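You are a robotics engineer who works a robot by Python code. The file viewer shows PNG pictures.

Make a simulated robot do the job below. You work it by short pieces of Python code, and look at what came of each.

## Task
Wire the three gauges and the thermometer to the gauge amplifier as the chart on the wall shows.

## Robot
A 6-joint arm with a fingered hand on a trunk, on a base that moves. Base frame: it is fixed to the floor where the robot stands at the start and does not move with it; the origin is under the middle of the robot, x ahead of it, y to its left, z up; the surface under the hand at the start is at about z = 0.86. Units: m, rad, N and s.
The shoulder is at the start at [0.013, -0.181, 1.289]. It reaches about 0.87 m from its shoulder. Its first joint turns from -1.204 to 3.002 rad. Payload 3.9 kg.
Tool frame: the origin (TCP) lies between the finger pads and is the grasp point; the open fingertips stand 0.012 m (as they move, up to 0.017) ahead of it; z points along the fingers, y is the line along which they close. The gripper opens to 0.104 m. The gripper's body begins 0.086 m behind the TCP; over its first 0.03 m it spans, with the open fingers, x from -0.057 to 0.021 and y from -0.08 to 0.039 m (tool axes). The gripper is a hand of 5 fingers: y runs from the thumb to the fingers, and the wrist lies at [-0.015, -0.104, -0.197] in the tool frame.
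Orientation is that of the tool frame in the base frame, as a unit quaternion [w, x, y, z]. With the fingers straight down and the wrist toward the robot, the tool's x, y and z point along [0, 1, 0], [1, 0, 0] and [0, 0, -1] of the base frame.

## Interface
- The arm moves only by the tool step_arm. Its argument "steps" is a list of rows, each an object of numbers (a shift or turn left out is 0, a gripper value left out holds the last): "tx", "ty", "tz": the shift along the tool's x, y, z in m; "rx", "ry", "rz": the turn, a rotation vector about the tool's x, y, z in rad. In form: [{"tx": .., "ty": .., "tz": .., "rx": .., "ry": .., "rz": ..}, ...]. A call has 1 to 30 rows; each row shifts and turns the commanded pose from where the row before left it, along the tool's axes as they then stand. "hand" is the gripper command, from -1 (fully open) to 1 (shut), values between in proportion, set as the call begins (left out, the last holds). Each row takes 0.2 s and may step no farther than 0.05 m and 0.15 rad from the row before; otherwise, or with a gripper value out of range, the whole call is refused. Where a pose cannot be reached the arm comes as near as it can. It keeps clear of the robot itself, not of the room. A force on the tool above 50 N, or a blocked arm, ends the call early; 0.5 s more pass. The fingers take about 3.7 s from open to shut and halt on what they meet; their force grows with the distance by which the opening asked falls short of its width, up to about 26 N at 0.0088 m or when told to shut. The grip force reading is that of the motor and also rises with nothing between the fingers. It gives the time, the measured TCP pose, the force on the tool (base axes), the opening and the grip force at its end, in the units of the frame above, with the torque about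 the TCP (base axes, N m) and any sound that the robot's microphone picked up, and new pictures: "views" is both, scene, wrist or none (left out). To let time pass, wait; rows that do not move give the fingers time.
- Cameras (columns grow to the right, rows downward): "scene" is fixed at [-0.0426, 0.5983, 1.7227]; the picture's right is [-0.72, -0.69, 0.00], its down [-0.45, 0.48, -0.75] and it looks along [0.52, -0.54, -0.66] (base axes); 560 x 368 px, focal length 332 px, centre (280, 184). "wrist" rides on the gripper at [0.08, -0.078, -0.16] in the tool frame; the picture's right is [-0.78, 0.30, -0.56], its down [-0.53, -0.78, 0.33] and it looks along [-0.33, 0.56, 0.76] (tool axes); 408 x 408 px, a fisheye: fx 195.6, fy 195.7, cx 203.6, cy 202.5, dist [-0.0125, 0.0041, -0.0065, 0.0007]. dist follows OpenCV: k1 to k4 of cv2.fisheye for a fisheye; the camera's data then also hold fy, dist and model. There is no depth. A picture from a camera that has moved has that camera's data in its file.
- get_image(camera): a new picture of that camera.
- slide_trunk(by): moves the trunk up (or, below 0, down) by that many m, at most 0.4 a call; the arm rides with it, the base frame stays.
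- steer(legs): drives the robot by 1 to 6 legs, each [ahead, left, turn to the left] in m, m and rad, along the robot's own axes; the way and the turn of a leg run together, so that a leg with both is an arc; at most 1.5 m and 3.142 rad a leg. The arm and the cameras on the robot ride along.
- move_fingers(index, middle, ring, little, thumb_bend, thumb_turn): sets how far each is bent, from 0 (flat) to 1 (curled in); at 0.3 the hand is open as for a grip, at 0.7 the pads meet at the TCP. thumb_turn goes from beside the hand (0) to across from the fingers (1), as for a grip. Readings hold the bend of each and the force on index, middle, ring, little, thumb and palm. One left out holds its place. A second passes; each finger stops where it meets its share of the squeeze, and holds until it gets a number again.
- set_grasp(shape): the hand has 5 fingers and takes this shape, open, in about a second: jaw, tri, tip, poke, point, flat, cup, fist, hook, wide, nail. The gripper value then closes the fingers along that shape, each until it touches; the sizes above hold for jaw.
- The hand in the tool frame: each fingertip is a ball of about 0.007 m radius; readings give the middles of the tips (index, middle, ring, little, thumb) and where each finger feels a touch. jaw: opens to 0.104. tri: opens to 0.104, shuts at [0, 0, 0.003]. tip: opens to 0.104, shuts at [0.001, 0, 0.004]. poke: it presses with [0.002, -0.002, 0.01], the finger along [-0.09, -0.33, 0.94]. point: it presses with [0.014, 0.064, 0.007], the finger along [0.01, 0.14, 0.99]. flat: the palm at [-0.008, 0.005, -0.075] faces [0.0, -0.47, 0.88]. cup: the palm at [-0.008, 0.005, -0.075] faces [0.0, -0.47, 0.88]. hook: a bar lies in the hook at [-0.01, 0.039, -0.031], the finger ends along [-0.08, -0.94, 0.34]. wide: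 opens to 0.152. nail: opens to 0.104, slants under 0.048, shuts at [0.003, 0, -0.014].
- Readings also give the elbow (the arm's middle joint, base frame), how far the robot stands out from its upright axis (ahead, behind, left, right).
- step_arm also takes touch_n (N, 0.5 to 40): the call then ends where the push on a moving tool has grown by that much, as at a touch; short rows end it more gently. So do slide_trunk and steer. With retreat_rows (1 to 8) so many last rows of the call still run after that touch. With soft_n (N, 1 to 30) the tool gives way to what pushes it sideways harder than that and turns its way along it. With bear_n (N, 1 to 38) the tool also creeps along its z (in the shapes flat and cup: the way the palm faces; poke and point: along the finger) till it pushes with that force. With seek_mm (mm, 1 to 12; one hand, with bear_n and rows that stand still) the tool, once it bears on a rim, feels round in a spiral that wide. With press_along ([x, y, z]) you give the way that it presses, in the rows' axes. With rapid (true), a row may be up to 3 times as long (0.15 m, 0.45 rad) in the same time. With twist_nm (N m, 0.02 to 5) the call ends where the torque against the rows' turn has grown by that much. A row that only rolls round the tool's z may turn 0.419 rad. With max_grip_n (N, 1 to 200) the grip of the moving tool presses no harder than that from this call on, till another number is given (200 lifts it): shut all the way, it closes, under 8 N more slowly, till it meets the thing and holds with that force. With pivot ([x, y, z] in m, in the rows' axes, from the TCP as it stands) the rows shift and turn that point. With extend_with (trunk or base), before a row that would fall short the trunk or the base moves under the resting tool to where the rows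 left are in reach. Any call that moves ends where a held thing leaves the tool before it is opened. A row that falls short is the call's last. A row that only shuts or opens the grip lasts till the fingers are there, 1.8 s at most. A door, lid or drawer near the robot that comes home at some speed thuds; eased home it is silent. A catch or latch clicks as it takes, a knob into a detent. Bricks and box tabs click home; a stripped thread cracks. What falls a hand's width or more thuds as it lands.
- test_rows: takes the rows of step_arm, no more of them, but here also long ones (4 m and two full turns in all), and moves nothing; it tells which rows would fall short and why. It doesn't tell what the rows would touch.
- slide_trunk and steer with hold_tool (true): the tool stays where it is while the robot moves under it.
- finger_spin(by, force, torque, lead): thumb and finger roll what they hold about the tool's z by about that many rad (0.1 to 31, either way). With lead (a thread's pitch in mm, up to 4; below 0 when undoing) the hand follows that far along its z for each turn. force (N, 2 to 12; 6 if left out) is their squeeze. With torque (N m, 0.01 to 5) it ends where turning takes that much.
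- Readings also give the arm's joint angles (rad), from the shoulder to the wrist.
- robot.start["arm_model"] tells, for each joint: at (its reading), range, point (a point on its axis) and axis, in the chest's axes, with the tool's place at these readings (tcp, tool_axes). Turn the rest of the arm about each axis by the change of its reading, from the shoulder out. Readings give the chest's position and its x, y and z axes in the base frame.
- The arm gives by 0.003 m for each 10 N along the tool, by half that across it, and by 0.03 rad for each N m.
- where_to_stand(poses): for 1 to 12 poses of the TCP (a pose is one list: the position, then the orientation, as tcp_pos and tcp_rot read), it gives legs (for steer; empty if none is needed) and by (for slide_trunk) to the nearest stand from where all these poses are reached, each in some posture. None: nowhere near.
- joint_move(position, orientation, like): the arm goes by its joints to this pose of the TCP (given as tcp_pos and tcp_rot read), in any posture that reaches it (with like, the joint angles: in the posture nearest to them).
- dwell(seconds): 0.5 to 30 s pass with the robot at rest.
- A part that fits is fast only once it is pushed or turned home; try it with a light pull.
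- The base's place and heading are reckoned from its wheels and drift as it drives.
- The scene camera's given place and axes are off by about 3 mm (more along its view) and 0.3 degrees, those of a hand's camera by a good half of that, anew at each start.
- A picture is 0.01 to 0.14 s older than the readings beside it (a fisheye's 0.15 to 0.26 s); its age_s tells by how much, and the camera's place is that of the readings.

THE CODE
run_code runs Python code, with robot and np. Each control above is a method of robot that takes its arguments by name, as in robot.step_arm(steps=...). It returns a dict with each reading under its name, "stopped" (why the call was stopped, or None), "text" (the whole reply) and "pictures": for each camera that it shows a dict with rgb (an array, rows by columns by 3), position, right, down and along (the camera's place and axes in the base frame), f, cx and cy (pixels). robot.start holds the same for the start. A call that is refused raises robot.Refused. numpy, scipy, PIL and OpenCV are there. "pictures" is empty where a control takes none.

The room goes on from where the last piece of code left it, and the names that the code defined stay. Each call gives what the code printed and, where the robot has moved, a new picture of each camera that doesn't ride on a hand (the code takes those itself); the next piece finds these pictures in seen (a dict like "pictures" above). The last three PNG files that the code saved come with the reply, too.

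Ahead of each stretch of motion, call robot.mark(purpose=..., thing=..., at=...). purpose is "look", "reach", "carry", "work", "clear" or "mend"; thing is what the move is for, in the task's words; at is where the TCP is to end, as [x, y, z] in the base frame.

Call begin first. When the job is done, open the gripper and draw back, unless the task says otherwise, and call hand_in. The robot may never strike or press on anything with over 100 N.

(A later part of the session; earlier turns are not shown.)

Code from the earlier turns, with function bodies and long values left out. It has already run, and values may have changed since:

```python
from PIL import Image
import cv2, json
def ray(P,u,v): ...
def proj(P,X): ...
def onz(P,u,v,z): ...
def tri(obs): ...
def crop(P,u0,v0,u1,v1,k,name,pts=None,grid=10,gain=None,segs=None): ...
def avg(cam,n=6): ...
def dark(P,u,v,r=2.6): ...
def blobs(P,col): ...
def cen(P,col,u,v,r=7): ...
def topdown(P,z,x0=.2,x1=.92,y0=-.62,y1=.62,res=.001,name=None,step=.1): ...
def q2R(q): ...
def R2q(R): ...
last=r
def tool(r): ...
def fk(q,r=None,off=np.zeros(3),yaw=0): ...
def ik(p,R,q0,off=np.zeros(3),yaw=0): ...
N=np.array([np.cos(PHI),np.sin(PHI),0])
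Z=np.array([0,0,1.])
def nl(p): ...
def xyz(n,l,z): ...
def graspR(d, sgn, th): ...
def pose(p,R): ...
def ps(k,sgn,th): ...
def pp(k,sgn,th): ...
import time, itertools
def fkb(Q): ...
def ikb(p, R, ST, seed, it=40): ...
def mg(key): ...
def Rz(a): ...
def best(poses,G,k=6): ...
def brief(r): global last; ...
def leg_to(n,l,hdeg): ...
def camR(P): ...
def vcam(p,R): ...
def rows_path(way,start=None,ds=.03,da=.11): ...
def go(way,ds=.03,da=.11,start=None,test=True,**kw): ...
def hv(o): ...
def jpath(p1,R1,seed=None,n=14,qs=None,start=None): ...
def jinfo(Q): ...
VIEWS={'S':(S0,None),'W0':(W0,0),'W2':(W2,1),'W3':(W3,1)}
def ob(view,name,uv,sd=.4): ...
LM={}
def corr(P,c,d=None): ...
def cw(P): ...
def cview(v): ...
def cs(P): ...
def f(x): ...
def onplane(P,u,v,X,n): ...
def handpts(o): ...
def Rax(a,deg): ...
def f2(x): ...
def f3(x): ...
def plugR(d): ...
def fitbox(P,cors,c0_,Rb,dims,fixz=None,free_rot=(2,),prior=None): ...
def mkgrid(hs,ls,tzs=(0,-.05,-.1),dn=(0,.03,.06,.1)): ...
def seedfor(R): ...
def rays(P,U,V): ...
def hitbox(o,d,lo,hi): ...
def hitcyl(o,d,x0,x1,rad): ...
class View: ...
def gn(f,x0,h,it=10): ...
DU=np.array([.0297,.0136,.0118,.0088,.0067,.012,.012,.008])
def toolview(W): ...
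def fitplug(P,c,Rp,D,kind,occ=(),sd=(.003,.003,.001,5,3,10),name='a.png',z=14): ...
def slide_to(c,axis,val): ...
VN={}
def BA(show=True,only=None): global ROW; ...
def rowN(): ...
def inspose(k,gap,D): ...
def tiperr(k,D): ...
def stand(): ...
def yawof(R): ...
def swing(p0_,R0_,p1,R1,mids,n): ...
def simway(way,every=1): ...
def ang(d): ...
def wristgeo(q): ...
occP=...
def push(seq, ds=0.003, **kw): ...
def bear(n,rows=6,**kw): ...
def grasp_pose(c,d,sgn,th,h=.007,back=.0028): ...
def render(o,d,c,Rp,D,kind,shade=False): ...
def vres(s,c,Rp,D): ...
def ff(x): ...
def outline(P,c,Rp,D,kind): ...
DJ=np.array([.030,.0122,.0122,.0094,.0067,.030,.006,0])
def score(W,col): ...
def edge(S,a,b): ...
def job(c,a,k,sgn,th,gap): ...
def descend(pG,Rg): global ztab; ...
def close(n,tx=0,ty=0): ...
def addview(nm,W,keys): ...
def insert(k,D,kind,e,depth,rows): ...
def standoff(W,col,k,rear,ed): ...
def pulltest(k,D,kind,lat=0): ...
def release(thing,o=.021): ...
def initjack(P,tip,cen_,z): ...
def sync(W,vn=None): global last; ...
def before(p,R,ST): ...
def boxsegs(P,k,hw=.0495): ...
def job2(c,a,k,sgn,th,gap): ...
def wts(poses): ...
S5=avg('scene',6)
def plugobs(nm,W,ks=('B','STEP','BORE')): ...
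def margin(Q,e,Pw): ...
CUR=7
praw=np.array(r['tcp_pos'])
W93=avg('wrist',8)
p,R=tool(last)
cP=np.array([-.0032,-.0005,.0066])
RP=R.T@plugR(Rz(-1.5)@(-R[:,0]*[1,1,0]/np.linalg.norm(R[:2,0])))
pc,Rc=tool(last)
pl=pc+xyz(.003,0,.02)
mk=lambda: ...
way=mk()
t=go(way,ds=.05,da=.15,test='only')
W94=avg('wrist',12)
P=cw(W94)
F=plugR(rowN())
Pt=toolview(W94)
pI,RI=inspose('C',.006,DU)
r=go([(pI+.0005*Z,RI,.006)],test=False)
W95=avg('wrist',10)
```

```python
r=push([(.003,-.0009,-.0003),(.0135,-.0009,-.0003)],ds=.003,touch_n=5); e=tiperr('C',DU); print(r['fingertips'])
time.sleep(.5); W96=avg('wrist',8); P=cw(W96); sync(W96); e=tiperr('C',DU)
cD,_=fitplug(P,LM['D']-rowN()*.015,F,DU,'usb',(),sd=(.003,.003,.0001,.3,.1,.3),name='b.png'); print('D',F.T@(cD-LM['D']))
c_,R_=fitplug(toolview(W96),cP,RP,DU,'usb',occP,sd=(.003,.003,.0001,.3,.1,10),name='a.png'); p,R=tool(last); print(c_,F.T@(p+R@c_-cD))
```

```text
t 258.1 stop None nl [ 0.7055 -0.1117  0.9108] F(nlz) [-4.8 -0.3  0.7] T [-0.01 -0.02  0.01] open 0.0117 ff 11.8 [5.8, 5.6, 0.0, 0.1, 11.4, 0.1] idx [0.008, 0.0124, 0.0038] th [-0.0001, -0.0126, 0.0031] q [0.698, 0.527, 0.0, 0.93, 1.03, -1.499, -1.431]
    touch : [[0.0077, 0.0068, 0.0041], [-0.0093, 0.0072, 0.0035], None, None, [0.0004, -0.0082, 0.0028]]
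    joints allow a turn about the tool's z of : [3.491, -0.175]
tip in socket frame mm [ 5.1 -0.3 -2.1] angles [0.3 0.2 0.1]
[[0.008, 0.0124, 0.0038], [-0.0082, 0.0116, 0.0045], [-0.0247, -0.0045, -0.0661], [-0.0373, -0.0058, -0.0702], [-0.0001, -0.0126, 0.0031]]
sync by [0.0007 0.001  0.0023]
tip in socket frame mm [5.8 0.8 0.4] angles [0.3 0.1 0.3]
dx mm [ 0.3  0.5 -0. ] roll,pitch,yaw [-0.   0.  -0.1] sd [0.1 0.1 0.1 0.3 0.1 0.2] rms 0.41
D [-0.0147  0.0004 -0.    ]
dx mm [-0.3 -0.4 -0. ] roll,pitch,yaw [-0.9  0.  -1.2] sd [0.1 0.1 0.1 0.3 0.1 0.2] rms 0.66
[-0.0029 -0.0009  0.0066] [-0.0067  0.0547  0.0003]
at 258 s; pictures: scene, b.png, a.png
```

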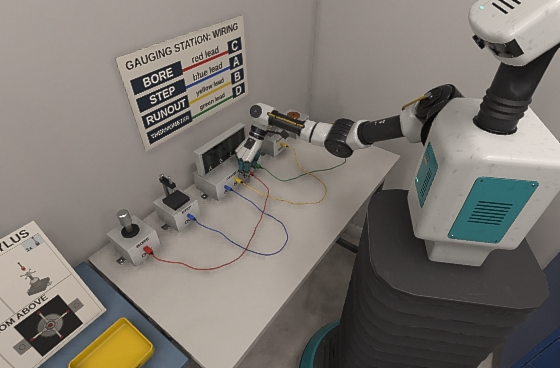

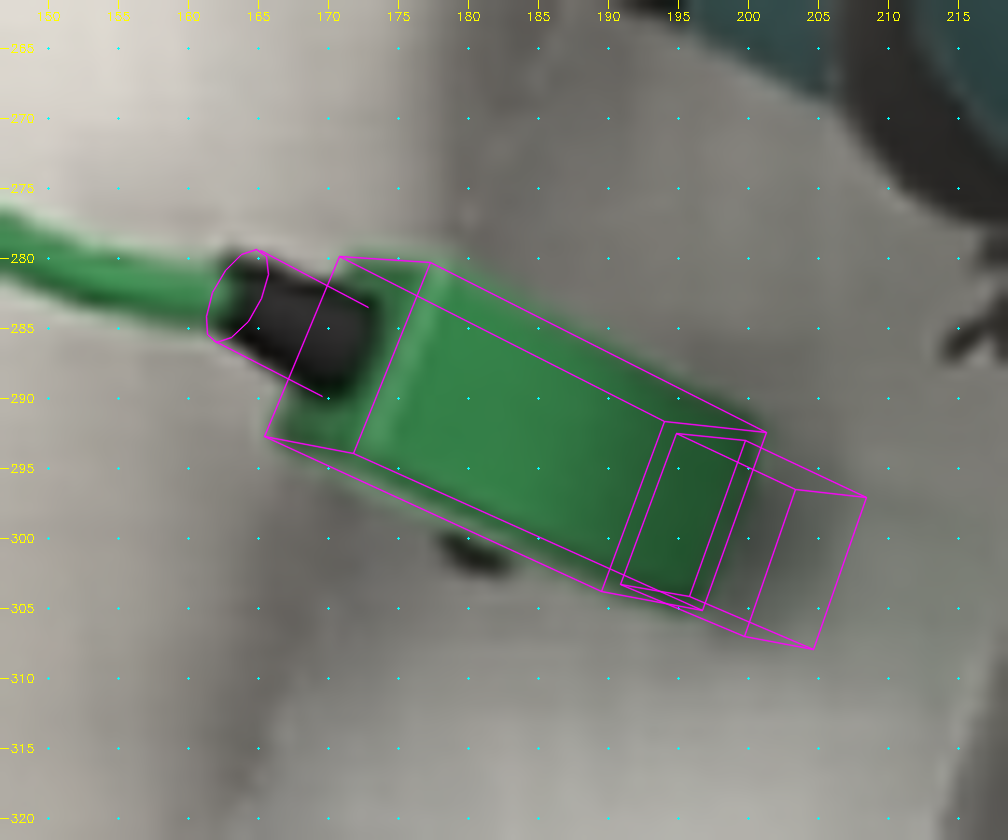

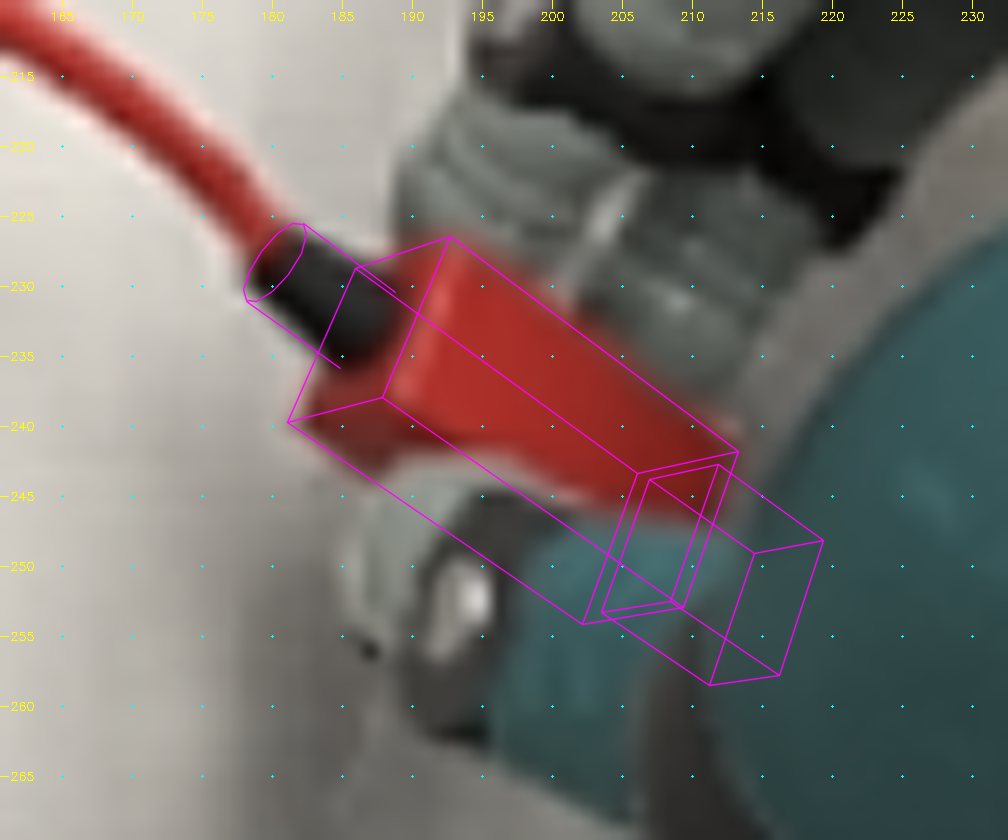

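```python
p,R=tool(last)
r=brief(robot.step_arm(steps=[{'ty':-.0004,'tz':-.0002}]*2+[{}]*11,bear_n=19,press_along=(R.T@rowN()).tolist(),max_grip_n=18,hand=1))
e=tiperr('C',DU); print(r['fingertips'])
time.sleep(.4); W97=avg('wrist',4); P=cw(W97)
crop(W97,150,205,245,305,10,'a.png',gain=(0,200),grid=5,segs=list(outline(P,LM['C']-rowN()*.015,F,DU,'usb'))+list(outline(P,LM['D']-rowN()*.015,F,DU,'usb')))
if 'snap' in r['text']:
    f0=np.array(last['force'])@rowN(); r=push([(f0/1700-.004,0,0)],ds=.003); e=tiperr('C',DU)
    time.sleep(.4); W98=avg('wrist',8); P=cw(W98)
    crop(W98,150,205,245,305,10,'b.png',gain=(0,200),grid=5,segs=list(outline(P,LM['C']-rowN()*.015,F,DU,'usb'))+list(outline(P,LM['D']-rowN()*.015,F,DU,'usb')))
```

```text
t 261.1 stop None nl [ 0.7154 -0.1109  0.9115] F(nlz) [-17.5   1.5   1.1] T [0.01 0.05 0.04] open 0.0106 ff 18.1 [8.0, 9.1, 0.0, 0.0, 16.0, 0.0] idx [0.008, 0.0124, 0.0038] th [0.0035, -0.0118, 0.0024] q [0.829, 0.504, 0.0, 0.71, 0.981, -1.484, -1.534]
    mean force : [-13.52, -0.64, 0.9]
    touch : [[0.0088, 0.0081, 0.0043], [-0.0074, 0.0086, 0.0028], None, None, [0.002, -0.0067, 0.0032]]
    joints allow a turn about the tool's z of : [3.142, 0.0]
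    heard : snap
tip in socket frame mm [15.   0.5 -1.6] angles [0.4 0.7 0.4]
[[0.008, 0.0124, 0.0038], [-0.0074, 0.0119, 0.0043], [-0.0247, -0.0045, -0.0661], [-0.0373, -0.0058, -0.0702], [0.0035, -0.0118, 0.0024]]
t 262.4 stop None nl [ 0.7105 -0.1105  0.9114] F(nlz) [ 3.7 -0.7 -0.9] T [-0.03  0.01 -0.11] open 0.0105 ff 18.7 [7.3, 8.3, 0.0, 0.1, 17.1, 0.0] idx [0.0103, 0.0116, 0.0036] th [-0.0022, -0.0124, 0.0013] q [0.71, 0.525, 0.0, 0.913, 1.021, -1.491, -1.438]
    touch : [[0.0089, 0.0074, 0.003], [-0.0088, 0.007, 0.0031], None, None, [-0.0012, -0.0076, 0.003]]
    joints allow a turn about the tool's z of : [3.316, -0.175]
tip in socket frame mm [10.1  0.5 -1.2] angles [ 0.2 -0.2 -0.3]
at 262 s; pictures: scene, a.png, b.png
```

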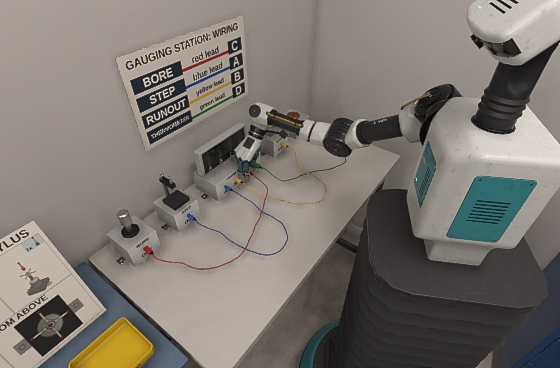

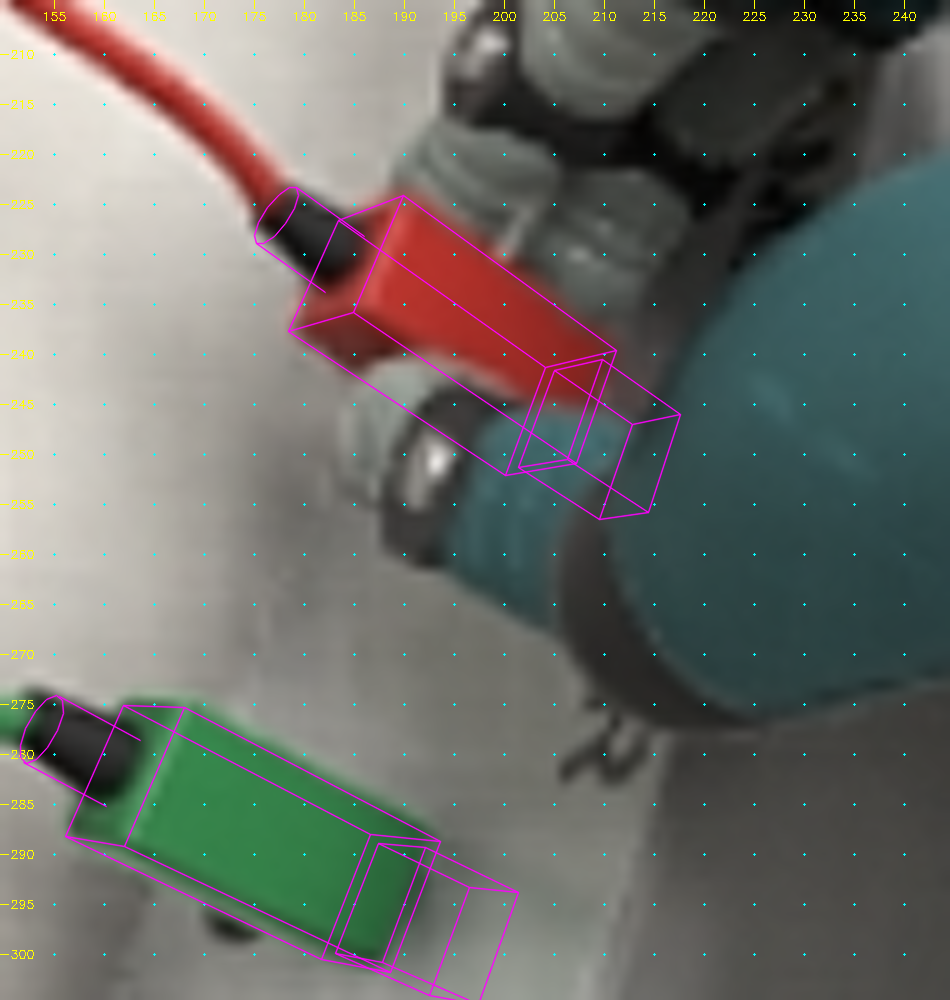

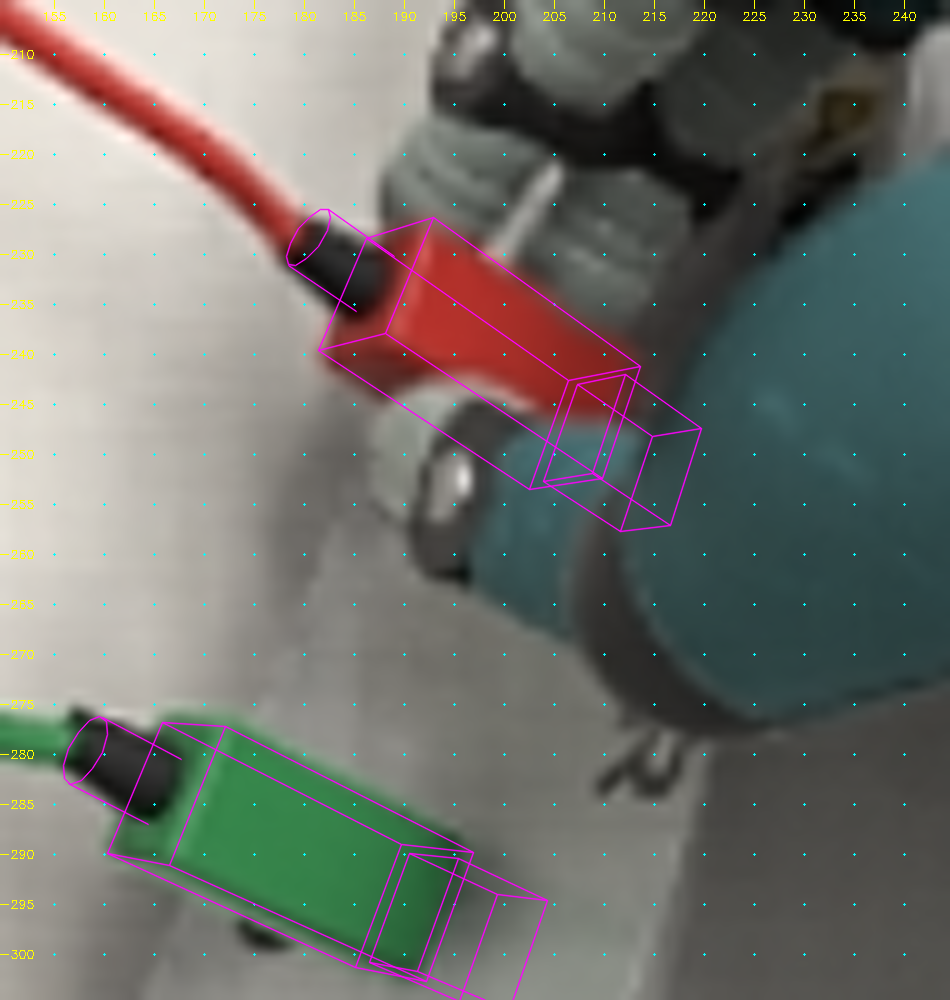

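```python
pE=xyz(.545,-.09,.985); RE=graspR(Rz(-62)@N,-1,3)
mk=lambda pl,Rc:[(pl,Rc,.012)]+swing(pl,Rc,pE,RE,[pl+xyz(-.03,0,.04)],10)
pc,Rc=tool(last); way=mk(pc+xyz(-.008,0,.024),Rc); simway(way,2); t=go(way,ds=.05,da=.15,test='only'); assert 'every row' in t['text']
robot.mark(purpose='clear',thing='red plug in socket C',at=pE.tolist())
r=brief(robot.step_arm(steps=[{}],hand=hv(.021))); assert max(r['finger forces'])<3 and r['opening']>.016
pc,Rc=tool(last)
r=go(mk(pc+xyz(-.008,0,.024),Rc),ds=.05,da=.15,test=False,hand=-1)
time.sleep(.8); W99=avg('wrist',12); crop(W99,0,0,408,408,3,'a.png')
S9=avg('scene',12); crop(S9,90,10,410,290,4,'b.png')
```

```text
0 [ 0.702 -0.111  0.935] [ 0.68  0.56  0.    1.03  1.06 -1.54 -1.36] [0.] sv [-0.064] elb [ 0.39 -0.22  1.14] wr [ 0.7  -0.22  1.13] cam [ 0.61 -0.19  1.08]
2 [ 0.687 -0.11   0.95 ] [ 0.5   0.61  0.    1.34  1.07 -1.44 -1.  ] [0.] sv [-0.089] elb [ 0.35 -0.26  1.11] wr [ 0.66 -0.21  1.15] cam [ 0.58 -0.17  1.1 ]
4 [ 0.663 -0.107  0.963] [ 0.33  0.66  0.    1.6   0.98 -1.34 -0.64] [0.] sv [-0.101] elb [ 0.32 -0.29  1.1 ] wr [ 0.62 -0.2   1.16] cam [ 0.55 -0.14  1.11]
6 [ 0.631 -0.103  0.972] [ 0.18  0.67  0.    1.83  0.82 -1.3  -0.28] [0.] sv [-0.094] elb [ 0.29 -0.31  1.09] wr [ 0.57 -0.19  1.17] cam [ 0.51 -0.11  1.12]
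8 [ 0.592 -0.097  0.98 ] [ 0.05  0.63  0.    2.04  0.6  -1.34  0.05] [0.] sv [-0.08] elb [ 0.26 -0.31  1.07] wr [ 0.51 -0.17  1.18] cam [ 0.47 -0.08  1.13]
10 [ 0.545 -0.09   0.985] [-0.03  0.48  0.    2.21  0.32 -1.48  0.26] [0.] sv [-0.068] elb [ 0.22 -0.29  1.04] wr [ 0.45 -0.14  1.18] cam [ 0.43 -0.05  1.14]
13 rows; every row is in reach
fingertips at the last pose, as now bent (base frame): [[0.554, -0.015, 0.982], [0.565, -0.029, 0.982], [0.559, -0.049, 1.053], [0.564, -0.06, 1.057], [0.541, -0.039, 0.984]]
t 265.2 stop None nl [ 0.7111 -0.1124  0.911 ] F(nlz) [-0.4 -0.5  0.1] T [-0.   -0.01  0.  ] open 0.0223 ff 0.1 [0.0, 0.0, 0.0, 0.1, 0.0, 0.0] idx [0.0089, 0.0171, 0.0037] th [0.0003, -0.0177, 0.0033] q [0.716, 0.525, 0.0, 0.906, 1.023, -1.492, -1.442]
    mean force : [0.44, -0.36, 0.18]
    joints allow a turn about the tool's z of : [3.316, -0.175]
t 268.4 stop None nl [ 0.5395 -0.0907  0.9855] F(nlz) [ 0.  -0.7  0.6] T [ 0.03 -0.03 -0.01] open 0.0974 ff 0.0 [0.1, 0.0, 0.0, 0.0, 0.0, 0.0] idx [0.0091, 0.0584, 0.003] th [-0.0004, -0.0589, 0.0008] q [-0.035, 0.431, 0.0, 2.225, 0.286, -1.513, 0.232]
    joints allow a turn about the tool's z of : [1.745, -1.571]
at 274 s; pictures: scene, a.png, b.png
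```

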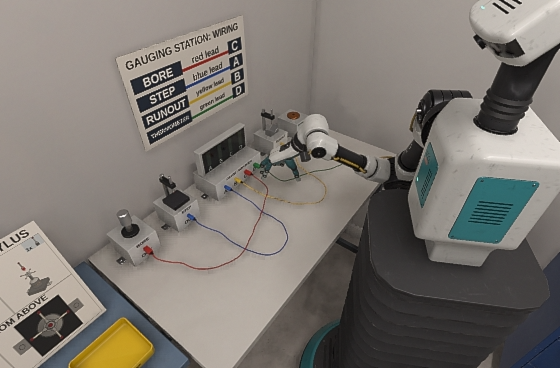

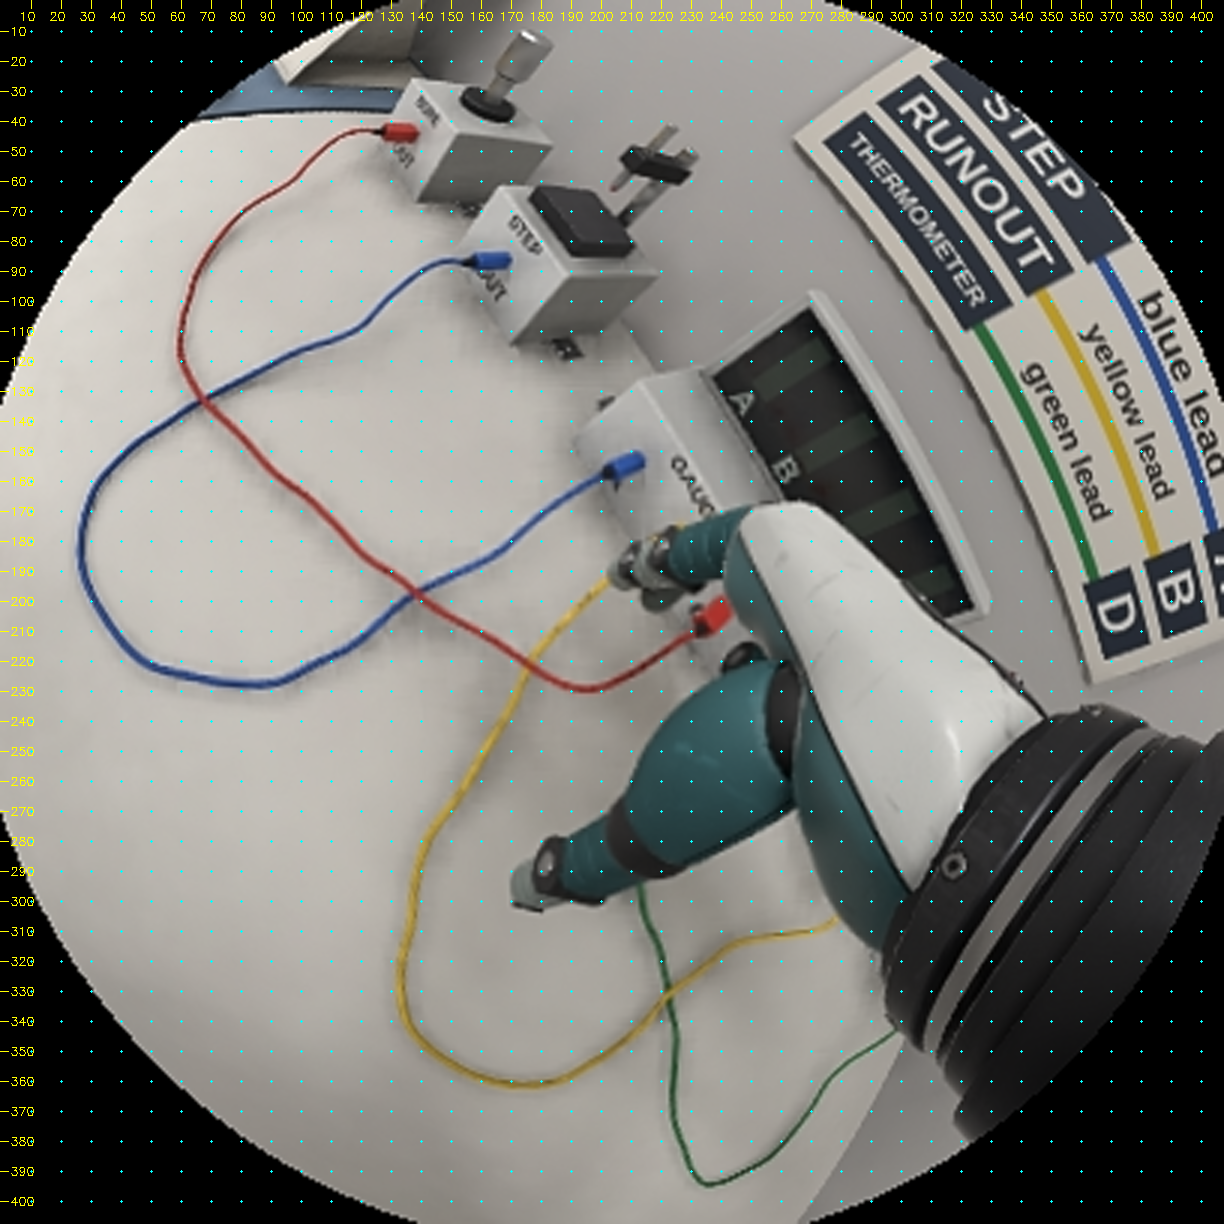

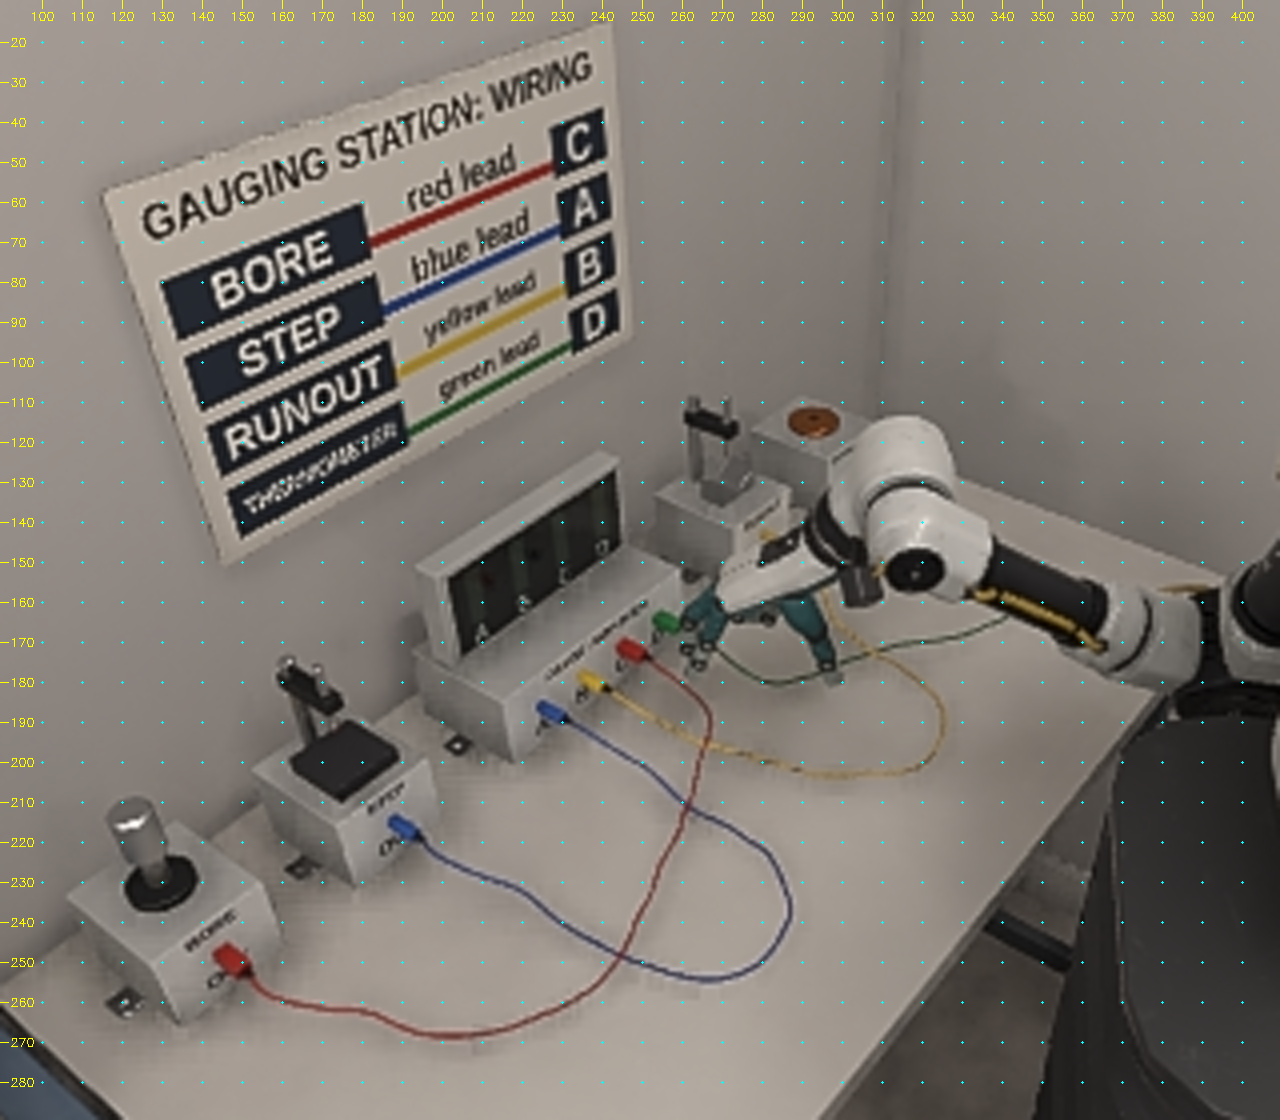

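```python
P=cw(W99); F=plugR(rowN()); tiles=[]
for k in ('BORE','STEP','A','C'):
    kind,D=('jack',DJ) if k in('A','STEP') else ('usb',DU)
    c_,_=fitplug(P,LM[k]-rowN()*.015,F,D,kind,(),sd=(.003,.003,.0001,.3,.3,.3),name='t.png',z=8); print(k,(F.T@(c_-(LM[k]-rowN()*.015))*1000).round(1)); tiles.append(np.array(Image.open('t.png').convert('RGB')))
Image.fromarray(np.vstack([np.hstack(tiles[:2]),np.hstack(tiles[2:])])).save('a.png')
a=robot.start['pictures']['scene']['rgb'].astype(np.float32); b=S9['rgb']*np.median(a)/np.median(S9['rgb'])
Image.fromarray(cv2.resize(np.clip(np.abs(a-b)*3,0,255).astype(np.uint8),None,fx=2,fy=2)).save('b.png')
```

```text
dx mm [-0.3  1.3 -0.1] roll,pitch,yaw [ 0.  -0.1 -0.3] sd [0.2 0.2 0.1 0.3 0.2 0.3] rms 0.82
BORE [-0.3  1.3 -0.1]
dx mm [-1.8 -0.6  0.1] roll,pitch,yaw [-0.  -0.1  0.3] sd [0.2 0.1 0.1 0.3 0.2 0.2] rms 0.74
STEP [-1.8 -0.6  0.1]
dx mm [-2.3  0.3 -0. ] roll,pitch,yaw [-0.   0.2  0.3] sd [0.2 0.1 0.1 0.3 0.3 0.2] rms 0.59
A [-2.3  0.3 -0. ]
dx mm [-3.9 -0.2 -0. ] roll,pitch,yaw [0.1 1.1 0.3] sd [0.2 0.1 0.1 0.3 0.3 0.2] rms 0.75
C [-3.9 -0.2 -0. ]
at 274 s; pictures: t.png, a.png, b.png
```

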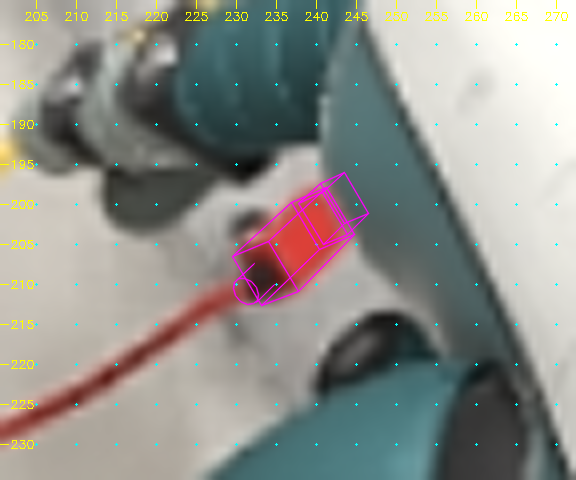

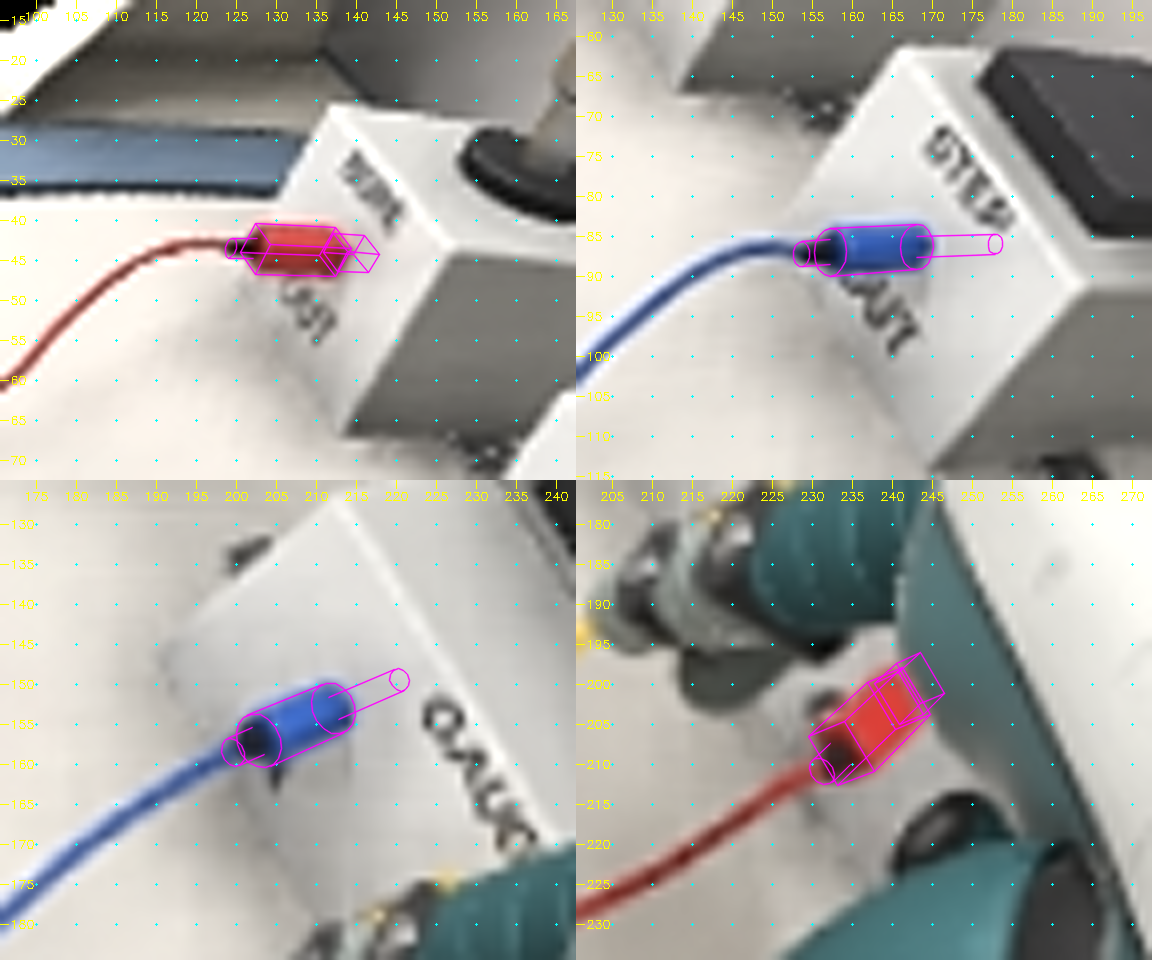

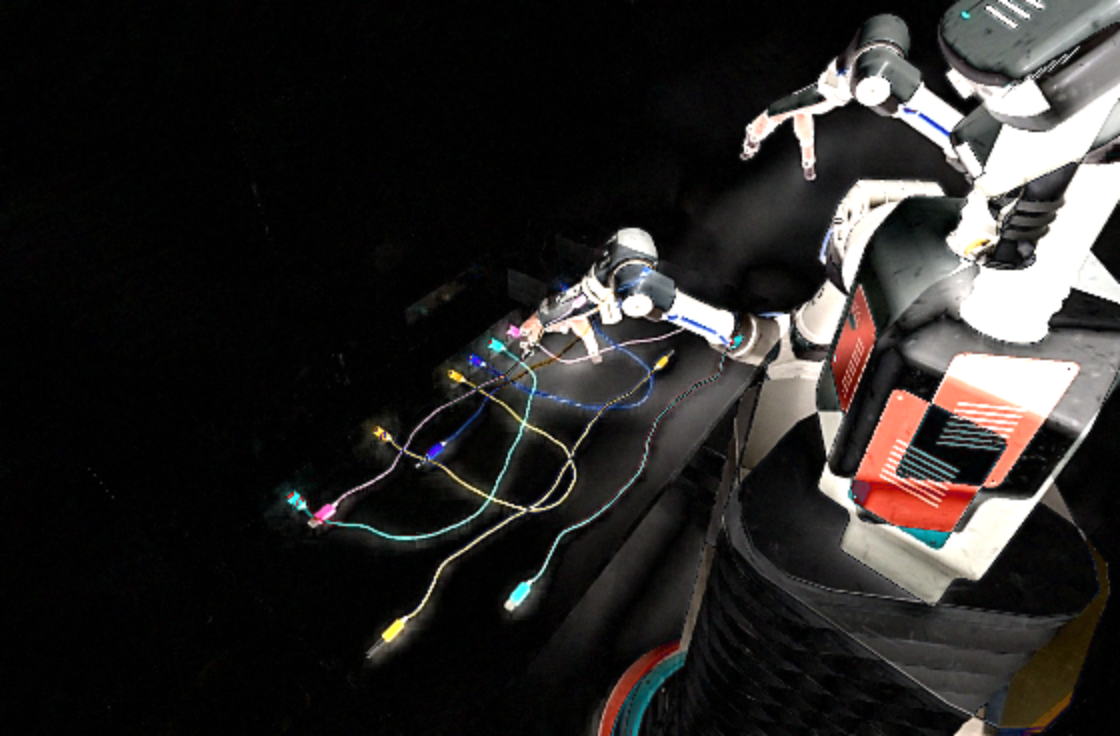

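```python
P=cw(W98)
for k,occ in (('C',occP),('D',())):
    c_,_=fitplug(P,LM[k]-rowN()*.015,F,DU,'usb',occ,sd=(.003,.003,.0001,.3,.1,.3),name='t.png'); print('close view',k,(F.T@(c_-(LM[k]-rowN()*.015))*1000).round(1))
for k,Sx in (('A',S9),('B',S9),('C',S9),('D',S5),('BORE',S9),('STEP',S9)):
    kind,D=('jack',DJ) if k in('A','B','STEP') else ('usb',DU)
    c_,_=fitplug(cs(Sx),LM[k]-rowN()*.015,F,D,kind,(),sd=(.003,.003,.0001,.3,.1,.3),name='t.png'); print('scene',k,(F.T@(c_-(LM[k]-rowN()*.015))*1000).round(1))
crop(S9,215,155,275,200,16,'a.png',grid=5,segs=sum([list(outline(cs(S9),LM[k]-rowN()*.015,F,*((DJ,'jack') if k in 'AB' else (DU,'usb')))) for k in 'ABCD'],[]))
crop(S9,215,155,275,200,16,'b.png',grid=5)
```

```text
dx mm [-0.3 -0.9 -0.1] roll,pitch,yaw [-0.8 -0.   0.3] sd [0.1 0.1 0.1 0.3 0.1 0.2] rms 0.69
close view C [-0.3 -0.9 -0.1]
dx mm [-0.8  0.4 -0. ] roll,pitch,yaw [-0. -0. -0.] sd [0.1 0.1 0.1 0.3 0.1 0.2] rms 0.47
close view D [-0.8  0.4 -0. ]
dx mm [-0.8 -0.1 -0. ] roll,pitch,yaw [ 0.  -0.  -0.1] sd [0.5 0.3 0.1 0.3 0.1 0.3] rms 0.64
scene A [-0.8 -0.1 -0. ]
dx mm [-0.3  1.   0. ] roll,pitch,yaw [-0.  0. -0.] sd [0.4 0.3 0.1 0.3 0.1 0.3] rms 0.91
scene B [-0.3  1.   0. ]
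dx mm [-1.1 -0.8 -0. ] roll,pitch,yaw [0.  0.  0.1] sd [0.4 0.4 0.1 0.3 0.1 0.3] rms 0.75
scene C [-1.1 -0.8 -0. ]
dx mm [-1.5  0.5  0. ] roll,pitch,yaw [-0.   0.   0.1] sd [0.4 0.3 0.1 0.3 0.1 0.3] rms 0.67
scene D [-1.5  0.5  0. ]
dx mm [ 0.3  1.2 -0. ] roll,pitch,yaw [ 0.1 -0.  -0.3] sd [0.2 0.2 0.1 0.3 0.1 0.3] rms 0.76
scene BORE [ 0.3  1.2 -0. ]
dx mm [-0.4  0.5 -0. ] roll,pitch,yaw [ 0.   0.  -0.2] sd [0.3 0.2 0.1 0.3 0.1 0.3] rms 0.82
scene STEP [-0.4  0.5 -0. ]
at 274 s; pictures: t.png, a.png, b.png
```

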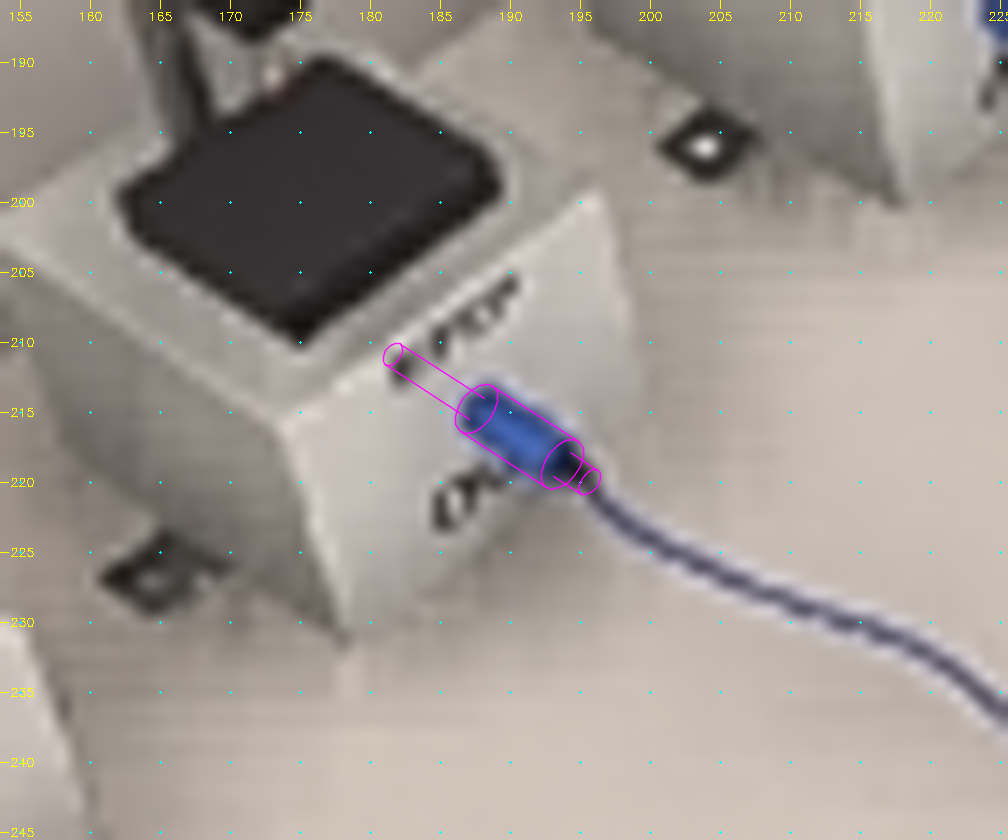

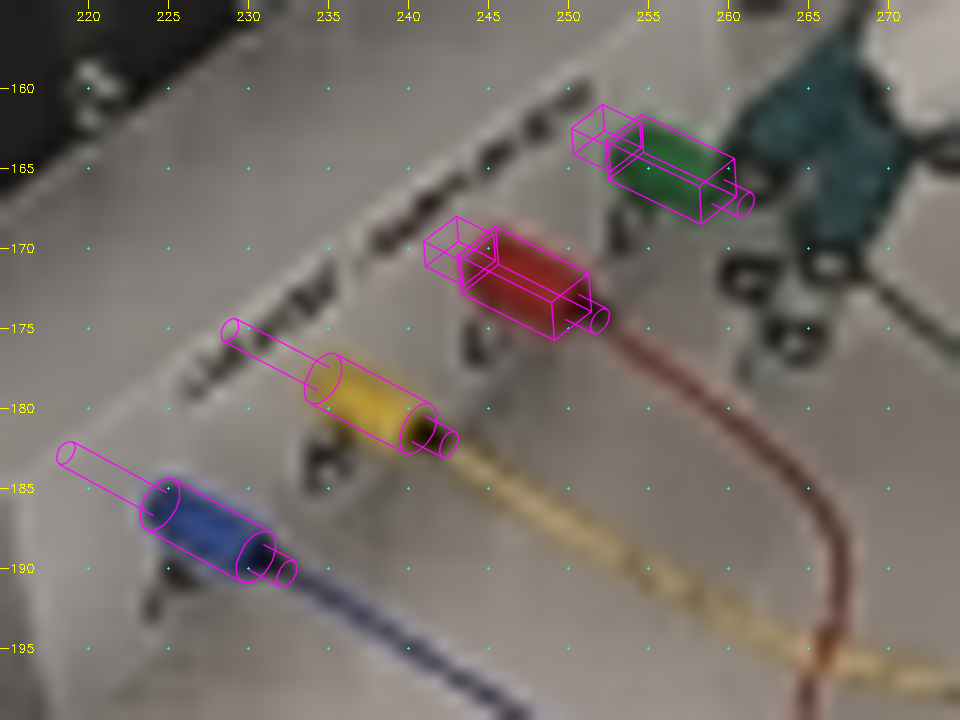

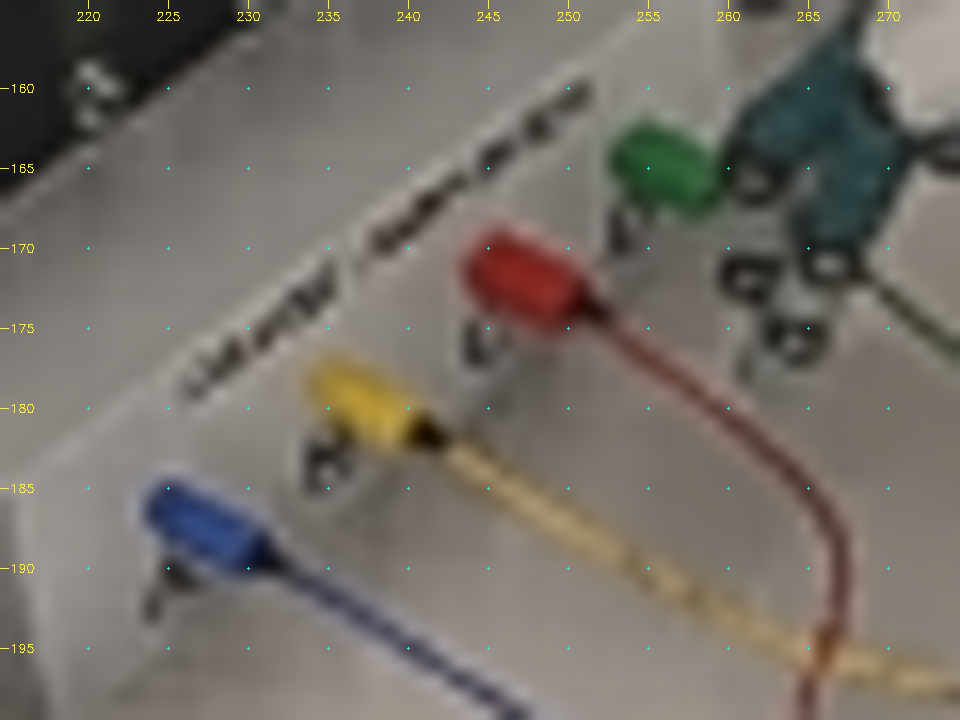

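Request:
hand_in()

```text
Handed in.
```

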